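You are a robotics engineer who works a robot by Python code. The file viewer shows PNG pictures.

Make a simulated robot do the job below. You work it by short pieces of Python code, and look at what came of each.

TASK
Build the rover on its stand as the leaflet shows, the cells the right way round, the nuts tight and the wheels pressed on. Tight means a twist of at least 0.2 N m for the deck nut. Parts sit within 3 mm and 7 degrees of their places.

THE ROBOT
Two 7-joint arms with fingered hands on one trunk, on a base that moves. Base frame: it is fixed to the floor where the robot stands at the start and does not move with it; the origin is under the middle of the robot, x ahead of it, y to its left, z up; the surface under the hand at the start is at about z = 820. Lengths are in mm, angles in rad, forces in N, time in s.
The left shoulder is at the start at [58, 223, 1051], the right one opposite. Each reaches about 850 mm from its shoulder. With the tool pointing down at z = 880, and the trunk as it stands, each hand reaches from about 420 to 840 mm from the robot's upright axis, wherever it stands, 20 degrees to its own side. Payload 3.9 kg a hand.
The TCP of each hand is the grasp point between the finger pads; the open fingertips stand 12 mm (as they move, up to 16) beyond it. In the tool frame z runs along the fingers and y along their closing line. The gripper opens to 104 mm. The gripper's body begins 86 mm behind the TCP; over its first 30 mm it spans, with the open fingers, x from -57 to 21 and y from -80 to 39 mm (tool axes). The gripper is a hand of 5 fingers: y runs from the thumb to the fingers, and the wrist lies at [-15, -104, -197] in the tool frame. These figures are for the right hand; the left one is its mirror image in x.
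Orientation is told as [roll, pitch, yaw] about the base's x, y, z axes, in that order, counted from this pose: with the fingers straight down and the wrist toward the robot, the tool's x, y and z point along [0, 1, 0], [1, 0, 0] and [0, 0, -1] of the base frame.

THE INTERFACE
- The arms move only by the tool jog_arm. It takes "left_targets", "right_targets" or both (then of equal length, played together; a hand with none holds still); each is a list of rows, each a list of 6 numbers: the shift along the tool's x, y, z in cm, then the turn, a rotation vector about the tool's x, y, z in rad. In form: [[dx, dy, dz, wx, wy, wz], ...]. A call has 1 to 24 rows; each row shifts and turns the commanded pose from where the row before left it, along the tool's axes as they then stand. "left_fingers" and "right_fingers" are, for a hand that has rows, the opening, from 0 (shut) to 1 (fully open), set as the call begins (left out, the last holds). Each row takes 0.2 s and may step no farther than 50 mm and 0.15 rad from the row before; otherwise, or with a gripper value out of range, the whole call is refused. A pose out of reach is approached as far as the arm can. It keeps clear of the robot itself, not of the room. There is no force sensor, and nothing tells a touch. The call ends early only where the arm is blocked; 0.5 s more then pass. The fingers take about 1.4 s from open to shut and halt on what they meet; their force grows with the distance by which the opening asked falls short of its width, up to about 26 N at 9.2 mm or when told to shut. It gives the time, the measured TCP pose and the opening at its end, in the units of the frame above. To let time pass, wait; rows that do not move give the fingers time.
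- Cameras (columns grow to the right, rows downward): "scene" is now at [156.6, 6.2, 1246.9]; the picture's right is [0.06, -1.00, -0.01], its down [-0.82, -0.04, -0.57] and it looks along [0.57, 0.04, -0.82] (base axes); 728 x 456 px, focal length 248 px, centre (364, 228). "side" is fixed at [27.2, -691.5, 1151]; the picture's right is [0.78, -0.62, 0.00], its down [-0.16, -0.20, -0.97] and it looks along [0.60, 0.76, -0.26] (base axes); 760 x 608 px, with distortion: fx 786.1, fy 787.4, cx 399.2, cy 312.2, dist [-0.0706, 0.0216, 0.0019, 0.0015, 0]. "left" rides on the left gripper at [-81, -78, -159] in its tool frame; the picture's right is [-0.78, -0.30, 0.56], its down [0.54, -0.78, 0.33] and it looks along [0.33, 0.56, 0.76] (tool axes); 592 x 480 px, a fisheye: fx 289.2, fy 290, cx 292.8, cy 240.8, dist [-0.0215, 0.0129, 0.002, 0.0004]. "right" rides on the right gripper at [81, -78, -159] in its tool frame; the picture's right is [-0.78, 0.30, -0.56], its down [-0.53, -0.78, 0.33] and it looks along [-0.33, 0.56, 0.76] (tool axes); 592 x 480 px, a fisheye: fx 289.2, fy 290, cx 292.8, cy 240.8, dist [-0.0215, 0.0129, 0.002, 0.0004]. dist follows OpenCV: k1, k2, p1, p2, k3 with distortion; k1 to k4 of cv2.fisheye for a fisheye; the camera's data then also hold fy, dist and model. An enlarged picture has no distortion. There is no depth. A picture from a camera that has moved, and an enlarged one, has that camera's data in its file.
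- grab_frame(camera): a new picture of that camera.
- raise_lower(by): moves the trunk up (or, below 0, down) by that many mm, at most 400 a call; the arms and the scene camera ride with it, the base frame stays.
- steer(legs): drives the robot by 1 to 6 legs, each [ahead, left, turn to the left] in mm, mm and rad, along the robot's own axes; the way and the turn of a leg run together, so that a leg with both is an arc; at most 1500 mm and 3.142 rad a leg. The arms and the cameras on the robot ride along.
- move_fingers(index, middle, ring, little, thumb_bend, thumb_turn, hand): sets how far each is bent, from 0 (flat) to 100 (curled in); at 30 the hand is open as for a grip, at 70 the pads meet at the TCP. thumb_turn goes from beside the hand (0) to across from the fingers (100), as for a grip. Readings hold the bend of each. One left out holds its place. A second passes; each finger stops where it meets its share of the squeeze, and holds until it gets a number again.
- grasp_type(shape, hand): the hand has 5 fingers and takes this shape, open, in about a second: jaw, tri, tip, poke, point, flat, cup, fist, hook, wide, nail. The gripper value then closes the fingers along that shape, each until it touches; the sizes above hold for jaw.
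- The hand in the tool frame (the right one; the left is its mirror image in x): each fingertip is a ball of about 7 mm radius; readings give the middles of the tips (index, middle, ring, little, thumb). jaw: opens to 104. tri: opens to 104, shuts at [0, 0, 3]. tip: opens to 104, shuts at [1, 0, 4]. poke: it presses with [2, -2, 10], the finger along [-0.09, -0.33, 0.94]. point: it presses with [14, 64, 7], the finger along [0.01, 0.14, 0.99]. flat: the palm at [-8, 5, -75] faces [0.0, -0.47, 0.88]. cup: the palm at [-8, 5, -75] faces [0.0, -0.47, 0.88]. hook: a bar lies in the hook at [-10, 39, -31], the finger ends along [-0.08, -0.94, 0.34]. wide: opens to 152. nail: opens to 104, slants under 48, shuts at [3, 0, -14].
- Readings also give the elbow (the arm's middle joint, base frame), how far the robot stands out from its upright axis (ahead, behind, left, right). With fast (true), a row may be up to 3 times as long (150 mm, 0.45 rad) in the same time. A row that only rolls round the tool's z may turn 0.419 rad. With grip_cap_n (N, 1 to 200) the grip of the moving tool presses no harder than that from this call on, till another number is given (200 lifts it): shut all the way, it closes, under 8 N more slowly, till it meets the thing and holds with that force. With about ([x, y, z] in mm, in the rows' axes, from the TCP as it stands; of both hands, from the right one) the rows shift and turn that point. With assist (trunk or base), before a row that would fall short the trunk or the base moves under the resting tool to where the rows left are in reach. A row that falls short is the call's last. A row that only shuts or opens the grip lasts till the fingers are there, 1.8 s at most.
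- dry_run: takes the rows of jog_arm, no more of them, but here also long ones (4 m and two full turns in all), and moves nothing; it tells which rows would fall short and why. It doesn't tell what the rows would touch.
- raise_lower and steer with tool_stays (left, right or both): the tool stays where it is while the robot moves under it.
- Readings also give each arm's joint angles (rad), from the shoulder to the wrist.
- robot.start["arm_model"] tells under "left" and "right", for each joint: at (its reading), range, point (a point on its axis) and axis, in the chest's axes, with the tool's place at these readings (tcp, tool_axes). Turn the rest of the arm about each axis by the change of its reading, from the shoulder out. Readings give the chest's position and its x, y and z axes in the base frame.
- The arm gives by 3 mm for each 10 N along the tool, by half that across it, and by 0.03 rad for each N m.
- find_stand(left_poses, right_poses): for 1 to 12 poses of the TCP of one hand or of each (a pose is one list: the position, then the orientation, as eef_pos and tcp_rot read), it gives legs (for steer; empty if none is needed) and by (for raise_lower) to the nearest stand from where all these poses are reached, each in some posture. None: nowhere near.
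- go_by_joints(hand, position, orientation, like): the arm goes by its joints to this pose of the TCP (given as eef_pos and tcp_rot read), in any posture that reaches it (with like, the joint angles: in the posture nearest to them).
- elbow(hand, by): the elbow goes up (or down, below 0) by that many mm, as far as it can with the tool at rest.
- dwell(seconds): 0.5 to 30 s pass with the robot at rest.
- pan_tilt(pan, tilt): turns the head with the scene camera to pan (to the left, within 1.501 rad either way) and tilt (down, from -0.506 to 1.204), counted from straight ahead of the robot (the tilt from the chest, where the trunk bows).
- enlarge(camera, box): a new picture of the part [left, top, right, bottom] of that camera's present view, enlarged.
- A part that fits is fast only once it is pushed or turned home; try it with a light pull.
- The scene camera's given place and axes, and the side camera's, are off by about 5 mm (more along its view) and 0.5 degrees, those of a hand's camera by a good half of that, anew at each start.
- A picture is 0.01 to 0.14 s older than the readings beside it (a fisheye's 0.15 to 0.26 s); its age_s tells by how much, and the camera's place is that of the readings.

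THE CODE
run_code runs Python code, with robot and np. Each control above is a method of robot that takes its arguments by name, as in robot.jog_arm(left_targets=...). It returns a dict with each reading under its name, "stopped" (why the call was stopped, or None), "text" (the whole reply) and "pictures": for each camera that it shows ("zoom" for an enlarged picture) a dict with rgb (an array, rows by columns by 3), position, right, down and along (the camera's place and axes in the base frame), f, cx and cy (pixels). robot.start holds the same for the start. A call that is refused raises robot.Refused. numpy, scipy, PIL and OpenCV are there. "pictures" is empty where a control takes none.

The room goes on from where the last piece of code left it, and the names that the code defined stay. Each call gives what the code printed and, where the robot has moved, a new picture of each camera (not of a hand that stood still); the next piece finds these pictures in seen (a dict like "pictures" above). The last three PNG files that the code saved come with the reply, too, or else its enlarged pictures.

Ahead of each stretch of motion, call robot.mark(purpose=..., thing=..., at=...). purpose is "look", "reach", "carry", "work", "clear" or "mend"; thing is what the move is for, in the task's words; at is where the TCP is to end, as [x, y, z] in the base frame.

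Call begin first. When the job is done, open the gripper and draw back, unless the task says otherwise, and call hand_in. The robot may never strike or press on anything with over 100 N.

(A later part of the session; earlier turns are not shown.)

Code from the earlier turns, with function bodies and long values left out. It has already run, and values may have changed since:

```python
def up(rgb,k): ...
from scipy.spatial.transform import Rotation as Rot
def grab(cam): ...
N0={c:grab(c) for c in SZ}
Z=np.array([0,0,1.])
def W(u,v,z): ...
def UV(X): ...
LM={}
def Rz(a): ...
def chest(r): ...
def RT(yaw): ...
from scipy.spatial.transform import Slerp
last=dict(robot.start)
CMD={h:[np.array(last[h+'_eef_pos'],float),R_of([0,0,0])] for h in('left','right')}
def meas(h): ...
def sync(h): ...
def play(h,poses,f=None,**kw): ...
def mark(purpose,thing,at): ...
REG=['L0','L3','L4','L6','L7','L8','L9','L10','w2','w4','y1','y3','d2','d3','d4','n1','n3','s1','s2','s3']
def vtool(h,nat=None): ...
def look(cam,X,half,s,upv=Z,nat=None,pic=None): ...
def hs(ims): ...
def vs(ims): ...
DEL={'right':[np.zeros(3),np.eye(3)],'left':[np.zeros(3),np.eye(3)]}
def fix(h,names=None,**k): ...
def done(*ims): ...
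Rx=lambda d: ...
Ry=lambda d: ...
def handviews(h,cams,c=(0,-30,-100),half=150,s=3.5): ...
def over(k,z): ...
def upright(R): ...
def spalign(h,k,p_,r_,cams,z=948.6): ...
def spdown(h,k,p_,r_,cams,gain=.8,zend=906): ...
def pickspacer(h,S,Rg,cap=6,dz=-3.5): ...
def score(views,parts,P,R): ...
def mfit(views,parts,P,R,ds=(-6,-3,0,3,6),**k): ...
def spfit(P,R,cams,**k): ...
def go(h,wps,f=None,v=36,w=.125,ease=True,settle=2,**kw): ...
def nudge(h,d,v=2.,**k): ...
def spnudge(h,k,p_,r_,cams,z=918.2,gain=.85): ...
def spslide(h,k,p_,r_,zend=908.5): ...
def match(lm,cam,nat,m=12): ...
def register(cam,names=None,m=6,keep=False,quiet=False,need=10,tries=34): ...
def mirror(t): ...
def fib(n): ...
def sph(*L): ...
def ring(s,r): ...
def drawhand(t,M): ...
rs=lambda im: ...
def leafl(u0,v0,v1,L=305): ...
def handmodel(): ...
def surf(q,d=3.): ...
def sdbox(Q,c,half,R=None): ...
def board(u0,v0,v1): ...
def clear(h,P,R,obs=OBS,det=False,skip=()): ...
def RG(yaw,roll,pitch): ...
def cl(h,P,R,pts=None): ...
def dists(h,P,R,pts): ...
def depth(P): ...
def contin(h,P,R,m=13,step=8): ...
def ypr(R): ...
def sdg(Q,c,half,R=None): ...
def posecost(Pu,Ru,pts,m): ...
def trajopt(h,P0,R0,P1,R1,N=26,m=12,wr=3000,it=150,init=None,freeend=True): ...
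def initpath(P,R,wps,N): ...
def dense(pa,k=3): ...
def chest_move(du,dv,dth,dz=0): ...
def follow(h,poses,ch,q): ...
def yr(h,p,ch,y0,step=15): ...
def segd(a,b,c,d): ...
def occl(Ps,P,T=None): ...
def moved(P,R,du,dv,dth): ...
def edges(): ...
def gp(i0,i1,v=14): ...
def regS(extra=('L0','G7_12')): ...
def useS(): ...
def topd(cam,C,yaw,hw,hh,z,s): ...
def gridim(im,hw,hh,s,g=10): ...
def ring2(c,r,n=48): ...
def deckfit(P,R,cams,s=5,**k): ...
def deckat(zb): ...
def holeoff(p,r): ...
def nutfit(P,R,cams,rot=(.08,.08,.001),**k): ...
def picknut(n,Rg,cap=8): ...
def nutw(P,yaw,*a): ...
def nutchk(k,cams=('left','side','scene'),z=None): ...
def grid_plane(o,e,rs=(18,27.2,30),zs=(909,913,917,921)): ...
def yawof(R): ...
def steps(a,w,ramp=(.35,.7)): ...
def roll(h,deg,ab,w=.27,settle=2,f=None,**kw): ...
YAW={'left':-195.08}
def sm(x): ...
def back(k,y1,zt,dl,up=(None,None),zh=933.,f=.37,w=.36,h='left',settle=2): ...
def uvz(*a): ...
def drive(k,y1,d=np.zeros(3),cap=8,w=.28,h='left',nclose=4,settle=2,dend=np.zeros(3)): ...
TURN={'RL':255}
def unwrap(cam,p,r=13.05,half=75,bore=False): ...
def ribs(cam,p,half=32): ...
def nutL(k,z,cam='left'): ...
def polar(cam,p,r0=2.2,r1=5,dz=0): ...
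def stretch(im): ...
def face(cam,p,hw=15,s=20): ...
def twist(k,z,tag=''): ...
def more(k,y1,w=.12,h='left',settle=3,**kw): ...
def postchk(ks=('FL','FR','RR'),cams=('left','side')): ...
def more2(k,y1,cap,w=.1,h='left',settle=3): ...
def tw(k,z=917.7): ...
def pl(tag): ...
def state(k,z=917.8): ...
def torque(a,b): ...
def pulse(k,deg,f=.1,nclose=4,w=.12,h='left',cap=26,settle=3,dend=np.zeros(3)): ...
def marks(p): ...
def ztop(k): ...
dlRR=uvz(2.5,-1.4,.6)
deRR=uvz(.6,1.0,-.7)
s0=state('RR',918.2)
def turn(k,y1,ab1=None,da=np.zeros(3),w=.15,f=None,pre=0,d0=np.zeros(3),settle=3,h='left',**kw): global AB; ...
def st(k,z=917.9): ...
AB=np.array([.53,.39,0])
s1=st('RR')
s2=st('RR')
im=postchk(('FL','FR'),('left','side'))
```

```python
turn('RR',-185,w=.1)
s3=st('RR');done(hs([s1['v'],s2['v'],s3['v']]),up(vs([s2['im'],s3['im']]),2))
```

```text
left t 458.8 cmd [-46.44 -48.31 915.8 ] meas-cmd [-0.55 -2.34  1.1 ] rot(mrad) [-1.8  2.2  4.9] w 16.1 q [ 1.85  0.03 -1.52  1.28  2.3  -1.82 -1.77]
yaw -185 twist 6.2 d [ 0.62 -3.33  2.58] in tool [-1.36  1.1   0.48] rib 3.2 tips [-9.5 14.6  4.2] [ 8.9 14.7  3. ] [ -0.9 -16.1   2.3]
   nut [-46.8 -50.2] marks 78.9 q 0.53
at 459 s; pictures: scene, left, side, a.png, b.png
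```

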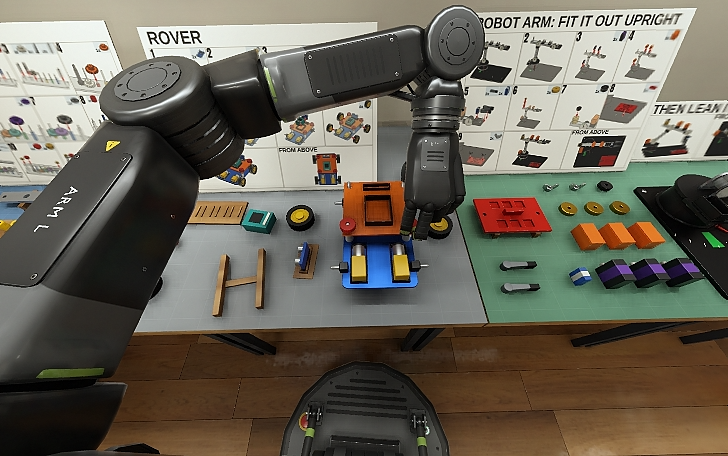

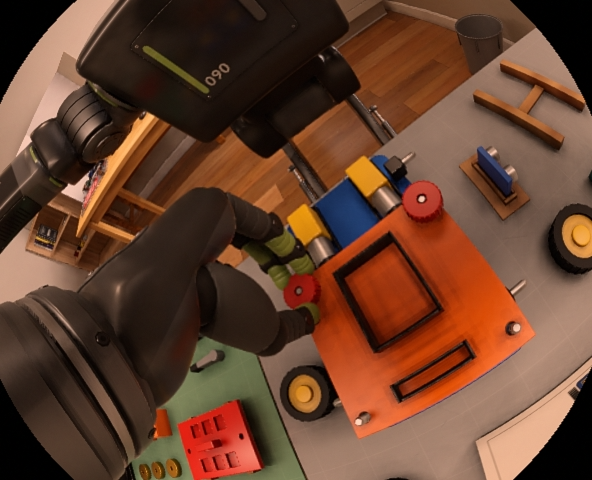

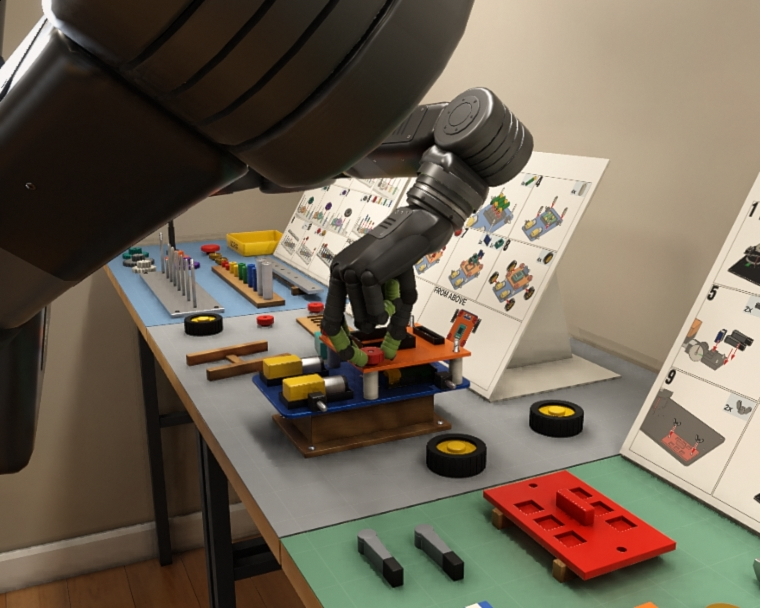

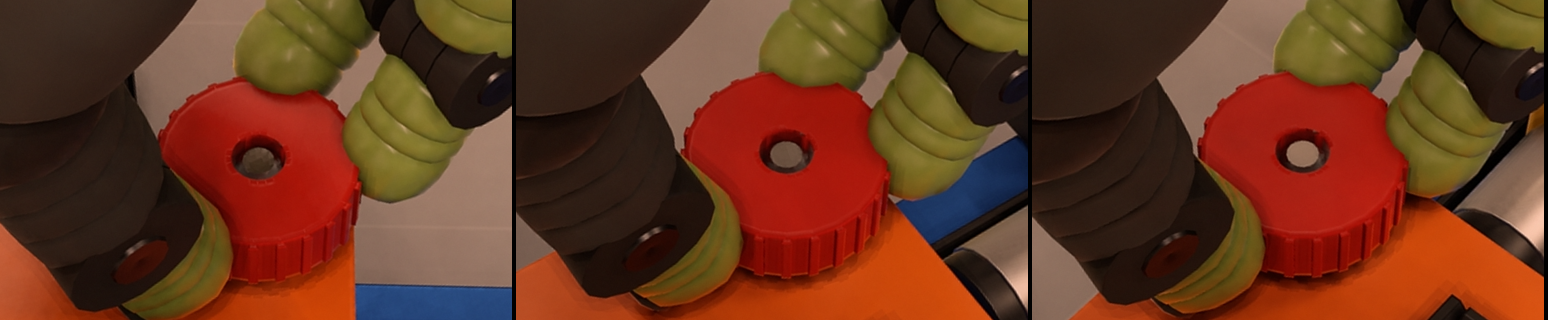

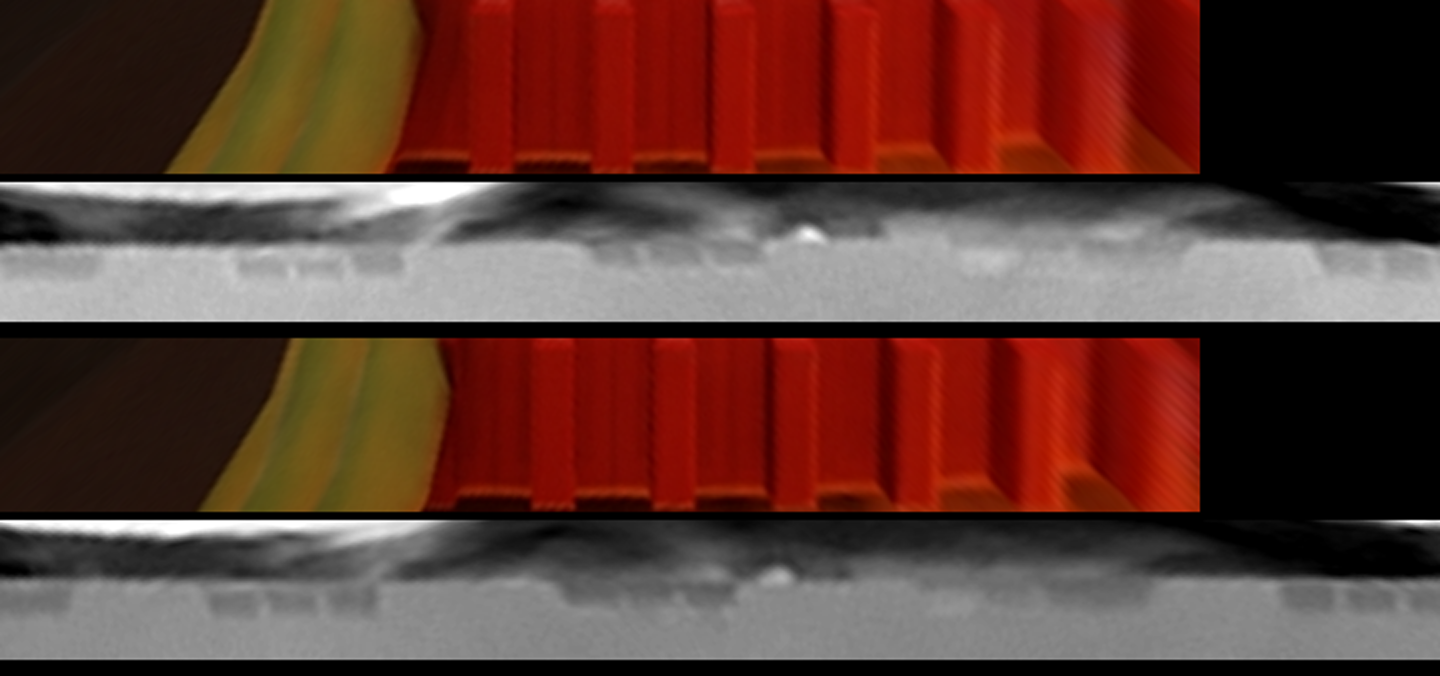

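```python
turn('RR',-200,(.8,4.5,0),pre=4,f=.03,grip_cap_n=200,w=.1)
s4=st('RR');im=postchk(('FL','FR'),('left','side'));done(hs([s2['v'],s3['v'],s4['v']]),up(vs([s3['im'],s4['im']]),2))
```

```text
left t 461.4 cmd [-44.94 -49.04 915.8 ] meas-cmd [-1.64 -1.63  1.1 ] rot(mrad) [0.2 6.3 3.7] w 14.5 q [ 1.9  -0.05 -1.59  1.22  2.31 -1.92 -2.02]
yaw -200 twist 5.7 d [-0.46 -2.23  2.53] in tool [-0.65  1.54  0.44] rib 7.0 tips [-8.7 16.   4.4] [ 9.  14.5  2.4] [ -0.6 -15.2   2.1]
   nut [-46.64 -50.14] marks 65.6 q 0.54
FL [ 0.79 -0.09  0.23]; FR [ 0.76  0.01 -0.08];
at 461 s; pictures: scene, left, side, a.png, b.png
```

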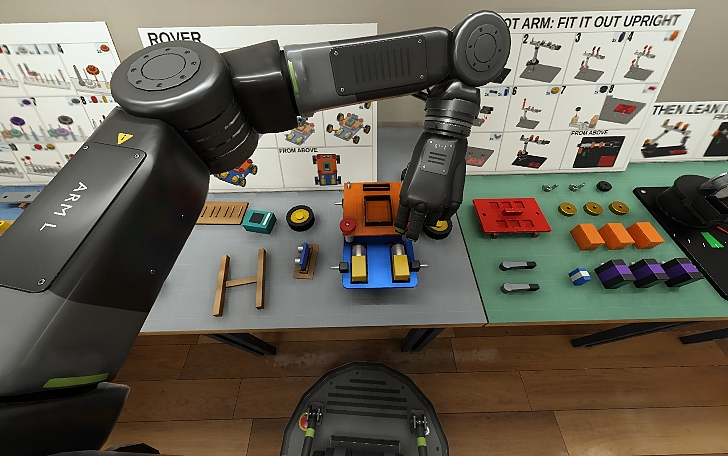

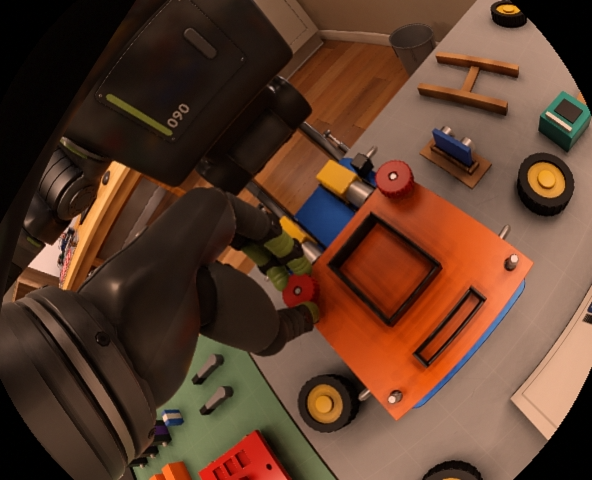

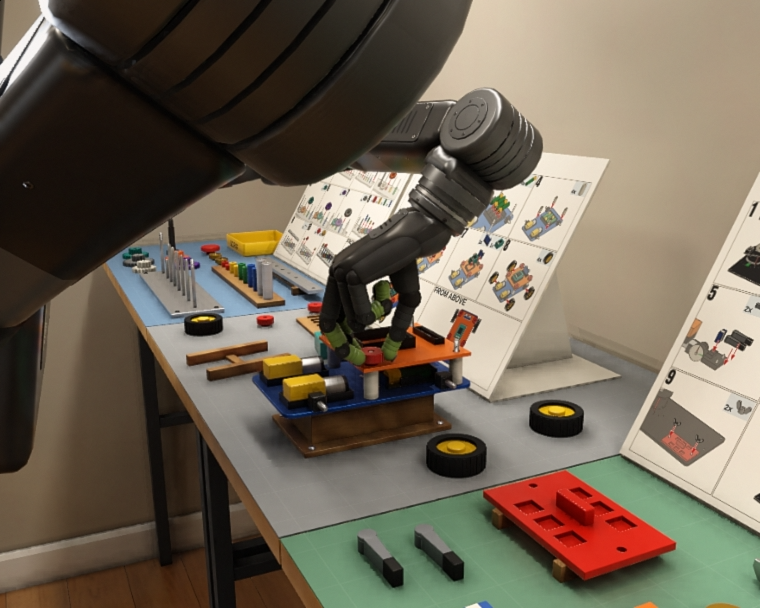

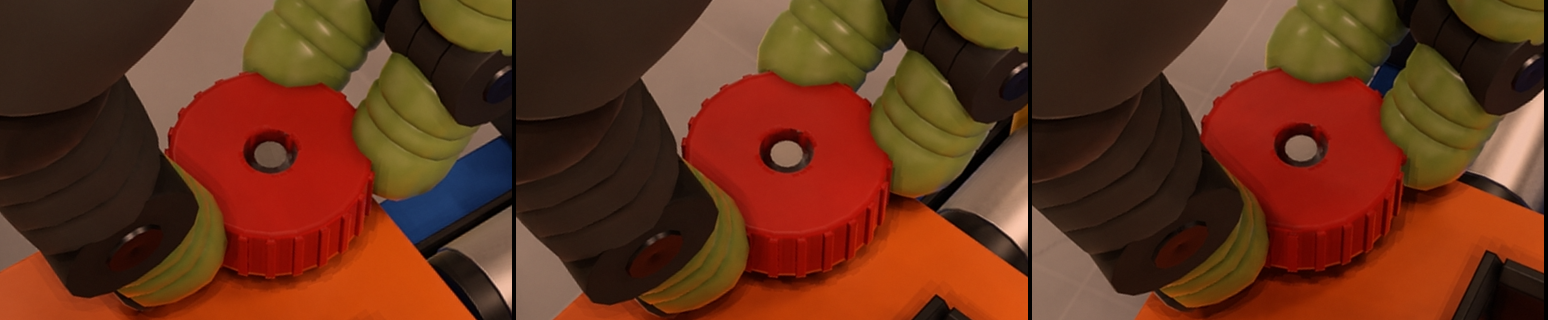

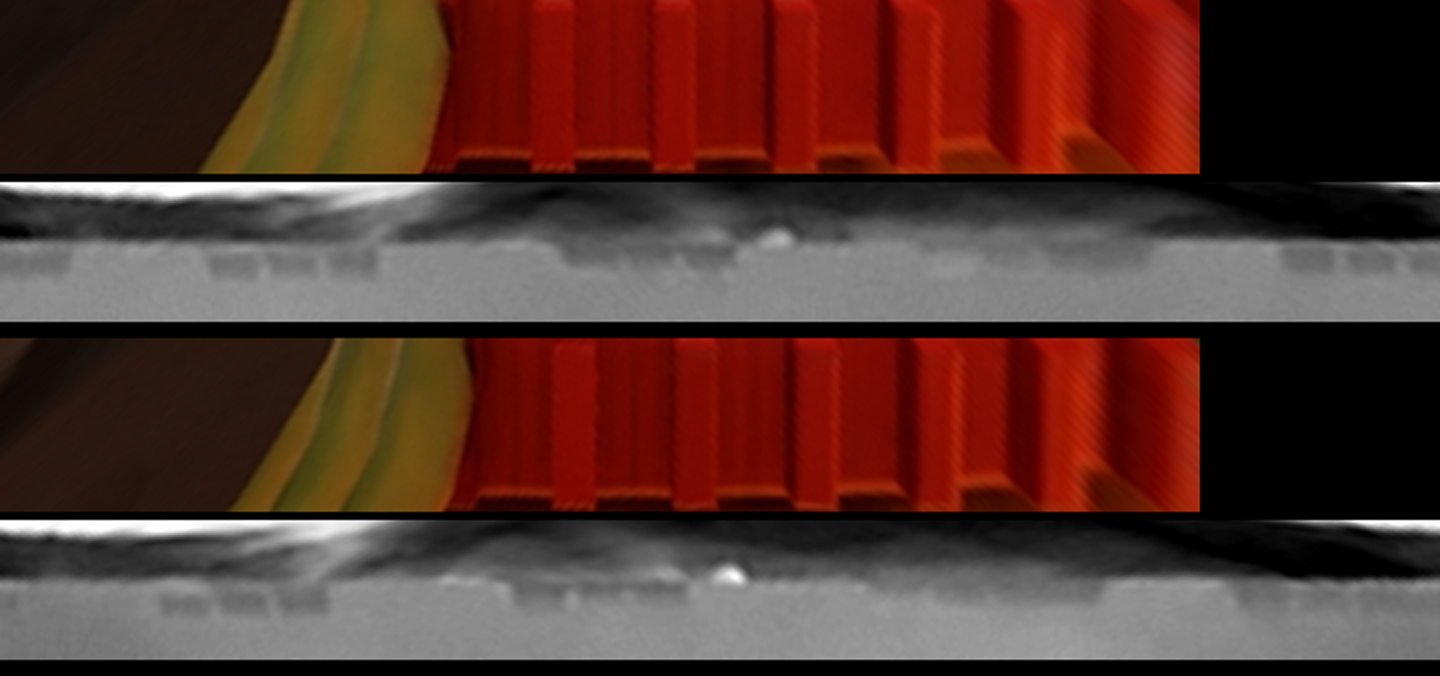

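```python
turn('RR',-217,w=.1)
s5=st('RR');done(hs([s3['v'],s4['v'],s5['v']]),up(vs([s4['im'],s5['im']]),2))
```

```text
left t 463.3 cmd [-45.37 -50.32 915.8 ] meas-cmd [-5.06 -0.05  3.2 ] rot(mrad) [ 6.8  2.4 -1.6] w 6.5 q [ 1.94 -0.13 -1.63  1.2   2.27 -2.02 -2.28]
yaw -217 twist -1.7 d [-3.79 -1.54  3.2 ] in tool [-2.44 -2.1   1.1 ] rib 2.4 tips [-8.8 10.5  3.4] [ 7.7 13.8  6. ] [10.5  6.3 -6.1]
   nut [-46.02 -51.17] marks 68.1 q 0.49
at 463 s; pictures: scene, left, side, a.png, b.png
```

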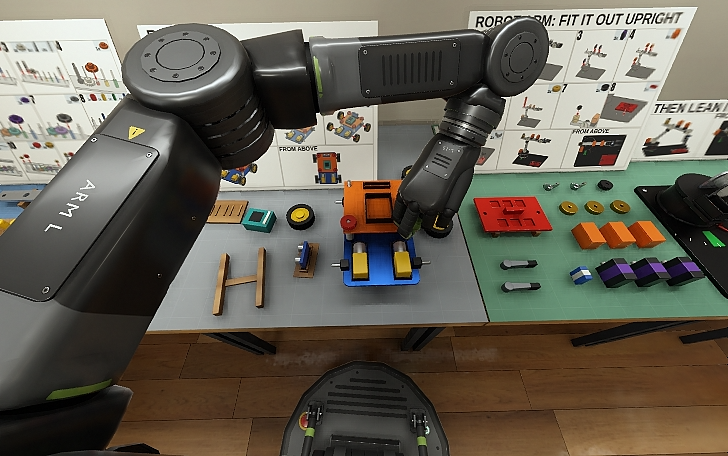

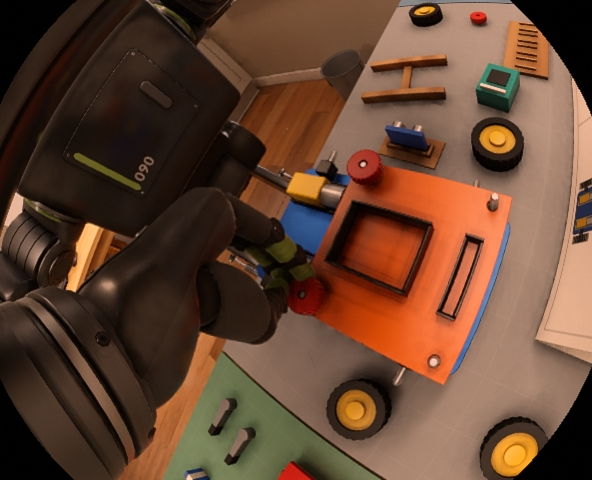

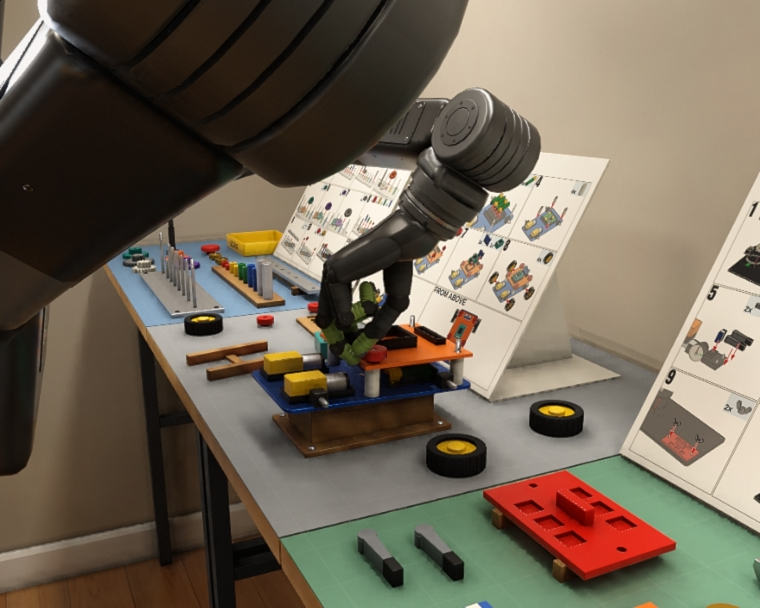

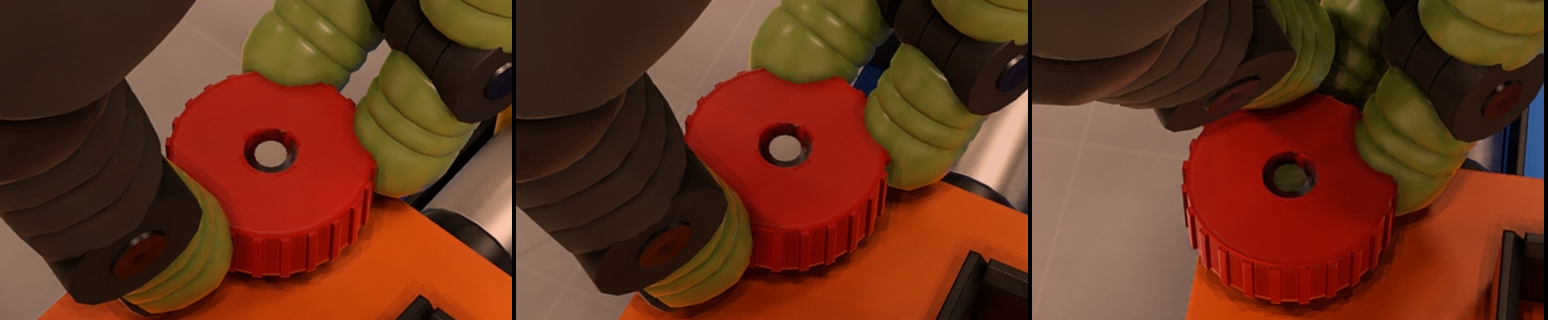

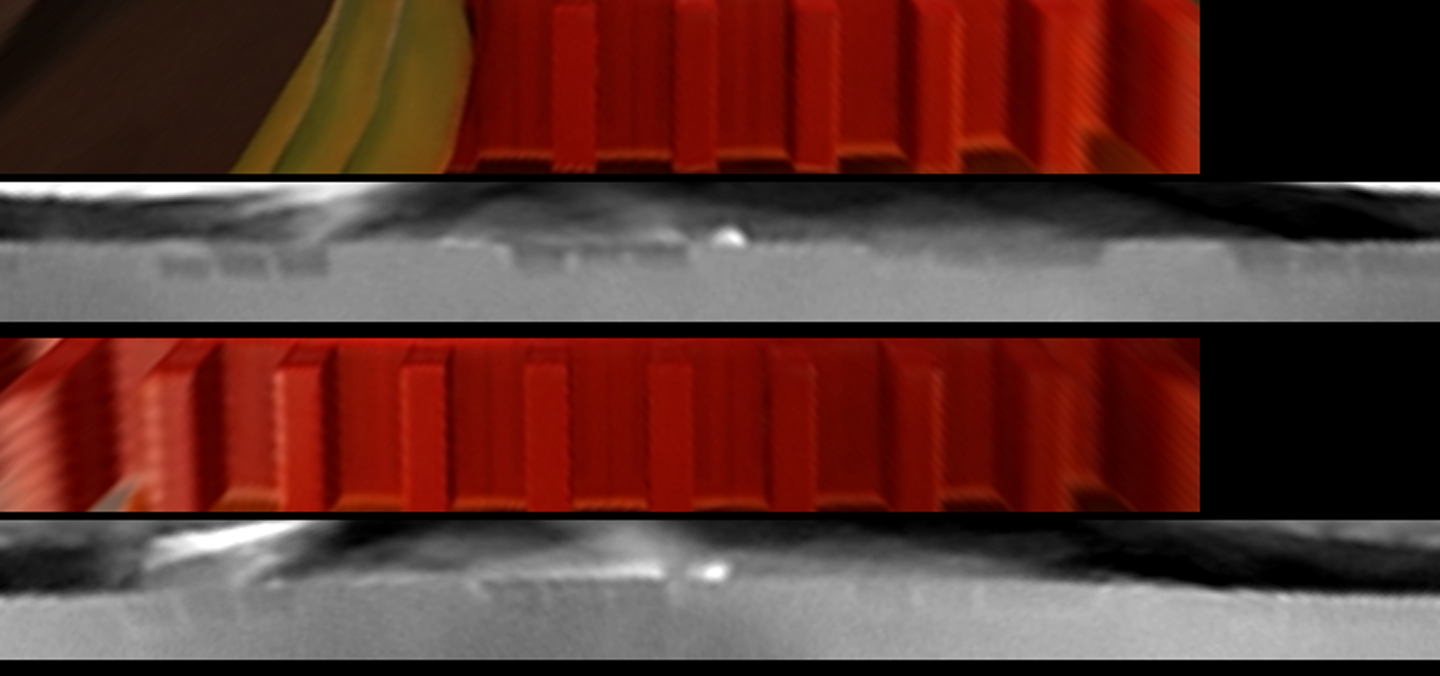

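```python
mark('mend','nut',over('RR',940))
c,R=CMD['left'];d=R[:,1]*12.5+R[:,0]*1.
go('left',[(c+d*.8,R,2.5),(c+d+4*Z,R,3),(c+d+20*Z,R,8)],settle=2)
fix('left');register('side');register('scene')
im=postchk(('FL','FR'),('left','side'))
pn=nutL('RR',917.8);print(UV(pn),marks(pn),ribs('left',pn)[:2])
done(im,look('side',W(-35,0,885),(135,70),6)['rgb'],up(stretch(polar('left',pn)),2))
```

```text
left t 466.3 cmd [-55.95 -43.6  935.8 ] meas-cmd [-0.53 -1.94  1.2 ] rot(mrad) [ 1.8 -2.6  4.4] w 4.6 q [ 1.98 -0.1  -1.63  1.25  2.31 -2.01 -2.25]
left reg n 9 med 0.06 bad [] e [ 0.44  2.89 -1.67]
left true [-54.48 -46.33 937.94] true-cmd [ 1.47 -2.74  2.14] rot mrad [ 3.5 -1.4  3.6]
side reg n 10 med 0.04 bad [] e [ 0.75 -0.24  0.17]
scene reg n 10 med 0.04 bad [] e [ 0.11 -0.59  0.22]
FL [ 0.65  0.55 -0.05]; FR [ 0.86  0.5  -0.  ]; 
[-46.98 -50.01 917.8 ] (np.float64(45.81036343084604), np.float64(0.1197012726967124)) (np.float64(2.2687976901081766), np.float64(0.14280719163241068))
at 466 s; pictures: scene, left, side, a.png, b.png, c.png
```

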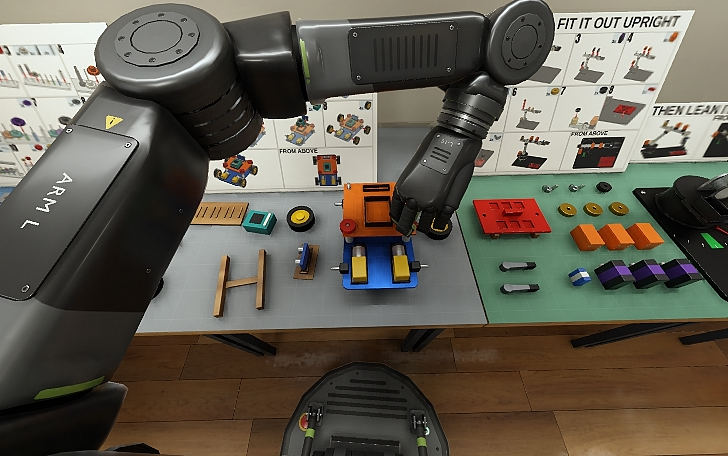

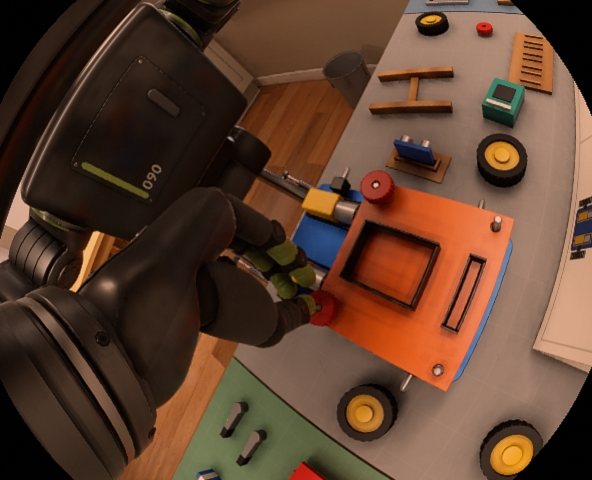

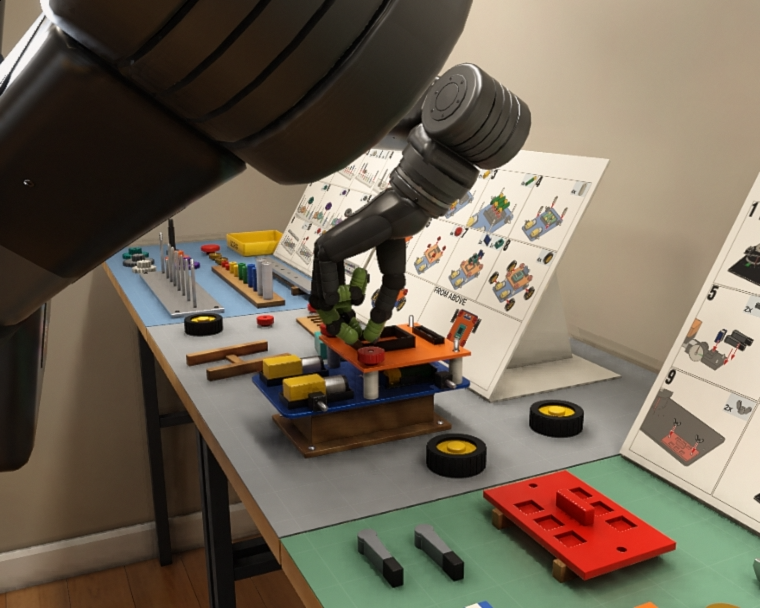

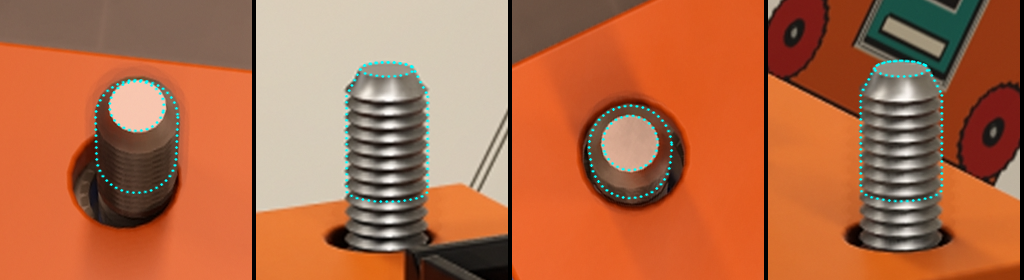

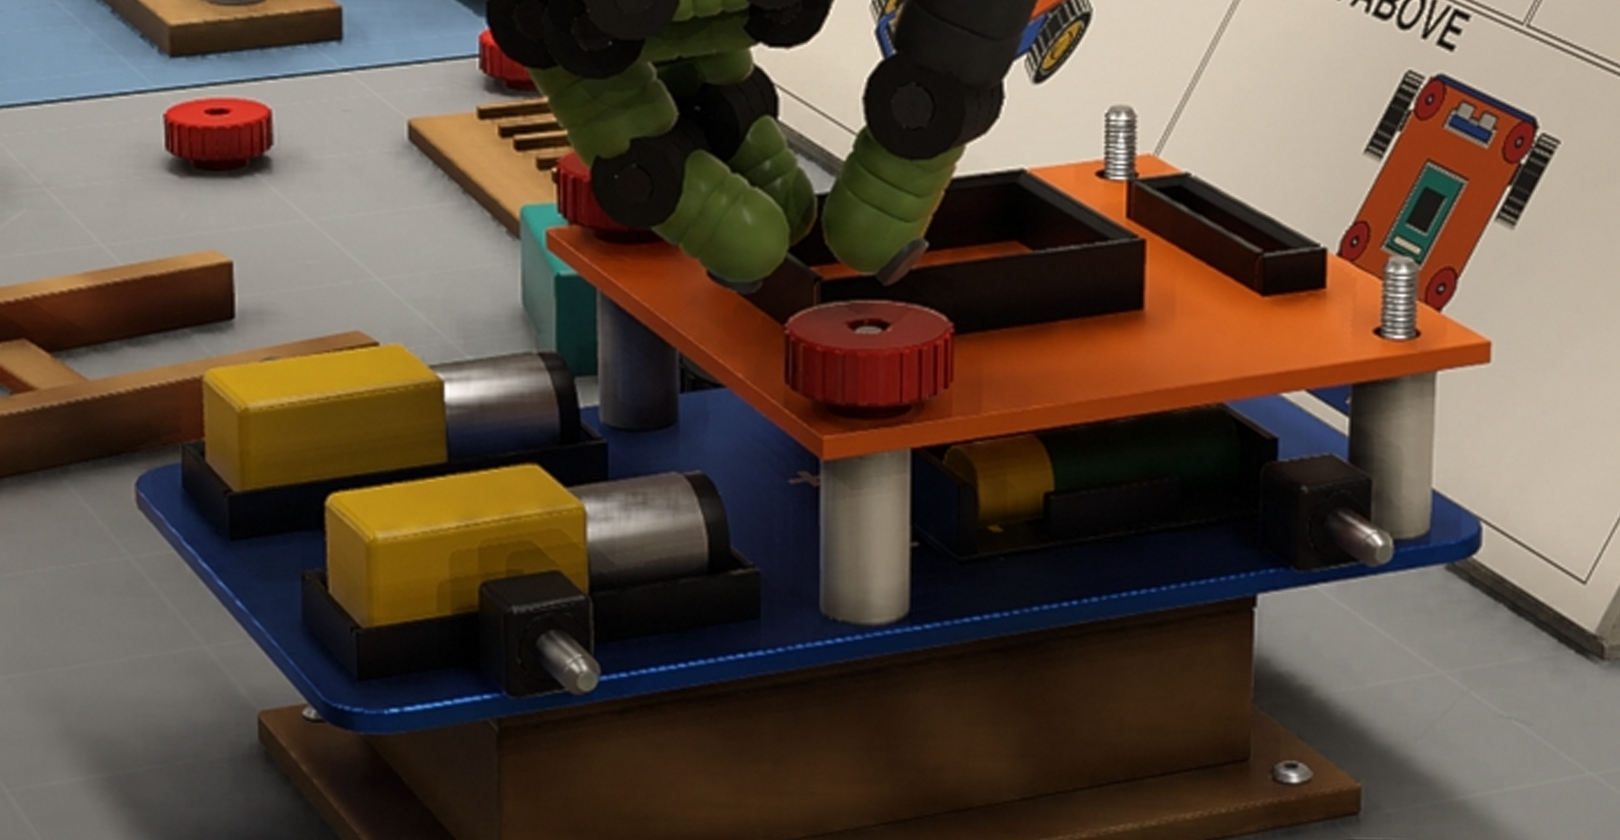

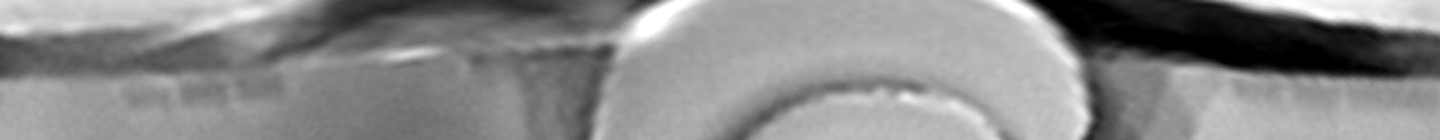

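```python
def back2(k,y1,zc,dl,pitch=0,ab=(.3,-.6,3.2),up=(None,None),zh=930.,f=.34,w=.36,h='left',settle=3,xy=None,pre=2):
    "open, wind back to yaw y1; end with the tool point ab on the post's axis at true height zc"
    global AB
    c0,R0=CMD[h];y0=YAW[h];AB=np.array(ab,float);a0=c0+R0@AB;a1=over(k,zc)-dl+(0 if xy is None else xy)
    ys=y0+np.degrees(np.cumsum(steps(np.radians(y1-y0),w,(.2,.5,.8))));ps=[(c0+.15*(i+1)*Z,R0) for i in range(pre)]
    sl=Slerp([0,1],Rot.from_matrix([RT(y0).T@R0,Rx(pitch)]))
    for y in ys:
        t=float(np.clip((y-y0)/(y1-y0),0,1));a=a0+(a1-a0)*sm(1.5*t)
        if up[0] is not None:
            z=zh-dl[2];a[2]=a0[2]+(z-a0[2])*sm((y-y0)/(up[0]-y0)) if y<up[1] else z+(a1[2]-z)*sm((y-up[1])/(y1-up[1]))
        R=RT(y)@sl(t).as_matrix();ps.append((a-R@AB,R))
    YAW[h]=y1
    return play(h,ps+[ps[-1]]*settle,f,fast=True)
def state(k,z=917.8):
    register('left',[n for n in REG if n in LM],quiet=True);P,R=vtool('left');p=nutL(k,z);ph,q,u=ribs('left',p)
    ft=np.array(last['left_fingertips']);e=Rot.from_matrix(R@CMD['left'][1].T).as_rotvec();q7=np.array(last['left_joint angles'])
    a=R.T@(p-4.6*Z-P)
    print('yaw %.0f twist %.1f d'%(YAW['left'],1000*e[2]),UV(P)-UV(CMD['left'][0]),'axis in tool',a,'rib %.1f'%ph,'tips',ft[0],ft[1],ft[4],'z',[round(float((P+R@ft[i])[2]),1) for i in(0,1,4)])
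    return dict(P=P,R=R,p=p,a=a,q=q7,ch=chest(last),m=meas('left'),rib=ph,im=vs([u,stretch(polar('left',p))]),v=look('left',P+R@[0,0,3],(32,20),8,upv=-R[:,2])['rgb'])
mark('work','nut',over('RR',916.4))
back2('RR',14,915.2,uvz(1.8,-1.8,1.7),pitch=-6,up=(-170,-50),zh=932,xy=uvz(.4,.3,0))
s0=st('RR',917.8);done(hs([s0['v'],look('side',over('RR',912),(40,20),8)['rgb']]),up(s0['im'],2))
```

```text
t: 471.1
left_eef_pos: [450.8, -112.4, 935.5]
left_tcp_rot: [0.0, -0.076, -1.144]
left_width: 37.0
left_shape: tri
left_bend: [56.0, 57.0, 95.0, 96.0, 55.0, 100.0]
left_fingertips: [[-9.0, 25.1, 4.1], [8.0, 25.5, 3.9], [25.0, -6.6, -54.9], [36.0, -7.6, -61.3], [0.2, -25.1, 3.5]]
left_joint angles: [2.965, -0.07, -2.494, 2.185, 2.77, 0.072, 0.112]
left_elbow: [325.1, 180.5, 1350.5]
left hand out of reach, approached as far as the arm can: row 13 (row 13: joint 1, 5 at its end (1 is at the shoulder); short by 2.0 mm and 0.332 rad)
right_eef_pos: [432.9, -415.5, 1226.3]
right_tcp_rot: [0.002, 0.002, 0.138]
right_width: 30.0
right_shape: tip
right_bend: [58.0, 93.0, 95.0, 96.0, 58.0, 100.0]
right_fingertips: [[-0.3, 22.0, 4.0], [-7.8, -4.0, -47.6], [-25.3, -6.9, -55.9], [-36.2, -7.8, -62.7], [-0.5, -22.9, 3.3]]
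right_joint angles: [2.454, 0.979, -1.314, 1.325, 1.798, -1.829, 0.072]
right_elbow: [150.2, -468.5, 1184.9]
left joints allow a turn about the tool's z of: [3.665, 0.0]
trunk travel left (down, up): [-175.0, 216.0]
robot x, y, heading: [95.2, 57.9, -0.296]
stands out: [511.0, 424.0, 282.0, 555.0]
chest position: [112.1, 47.7, 1057.2]
chest axes: [[0.943, -0.2872, -0.1681], [0.2917, 0.9565, 0.0019], [0.1603, -0.0509, 0.9858]]
head pan, tilt: [0.058, 0.798]
left t 471.1 cmd [-48.49 -48.46 916.75] meas-cmd [-0.12 -1.32 18.75] rot(mrad) [   10.3    28.7 -1176.1] w 37.0 q [ 2.96 -0.07 -2.49  2.19  2.77  0.07  0.11]
yaw 14 twist -1173.8 d [ 0.95 -2.72 18.86] axis in tool [ 1.66 -1.99 22.31] rib 1.0 tips [-9.  25.1  4.1] [ 8.  25.5  3.9] [  0.2 -25.1   3.5] z [933.5, 933.7, 930.2]
   nut [-46.39 -50.  ] marks 63.9 q 0.18
at 471 s; pictures: scene, left, side, a.png, b.png
```

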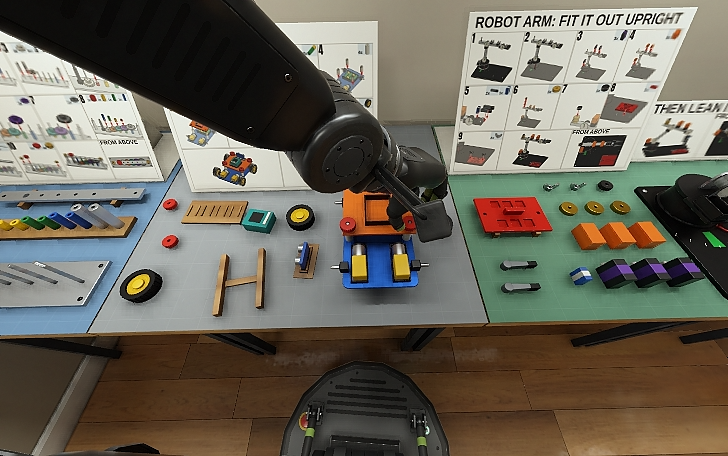

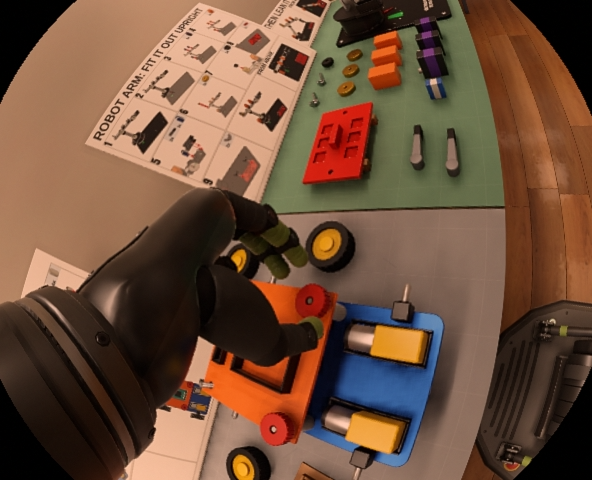

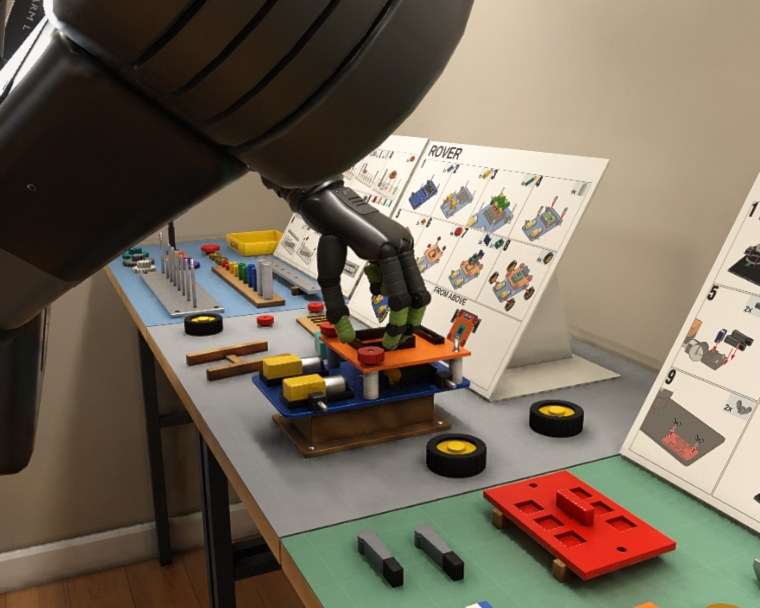

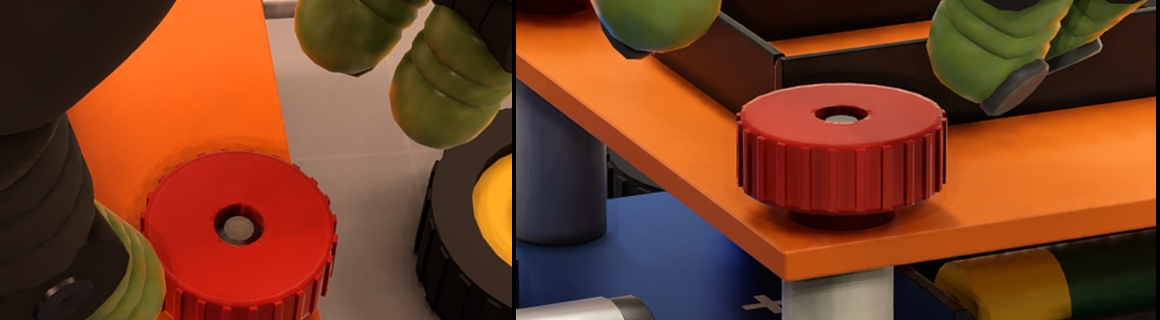

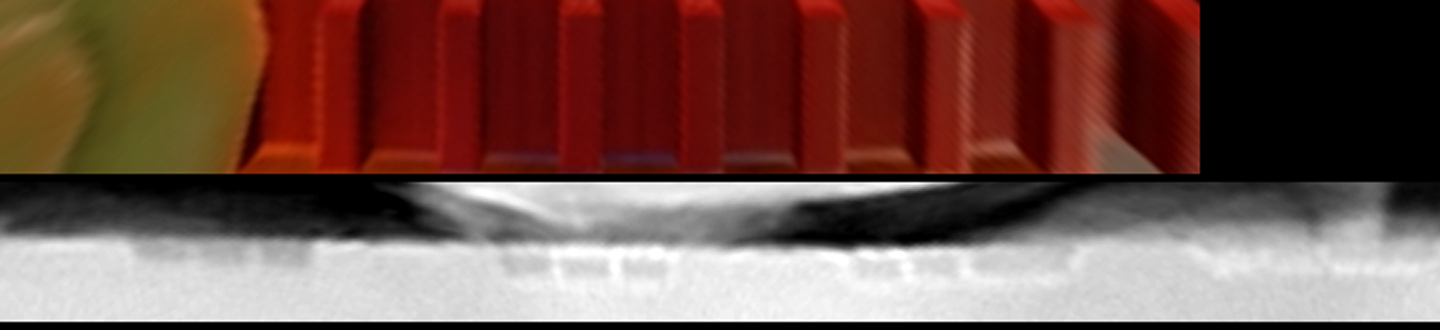

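```python
import inspect,time
sync('left');print(yawof(CMD['left'][1]),UV(CMD['left'][0]))
for c in('side','scene','left'): N0[c]=grab(c) if c=='left' else N0[c]
fix('left')
print(DEL['left'][0], UV(vtool('left')[0]))
done(grab('side')['rgb'],up(grab('scene')['rgb'],2),up(grab('left')['rgb'],2))
```

```text
-53.38898993840847 [-48.61 -49.77 935.5 ]
left true [-47.54 -51.18 935.6 ] true-cmd [ 1.07 -1.4   0.1 ] rot mrad [-2.1  0.4  2.3]
[ 0.75 -1.6   0.1 ] [-47.54 -51.18 935.6 ]
at 471 s; pictures: a.png, b.png, c.png
```

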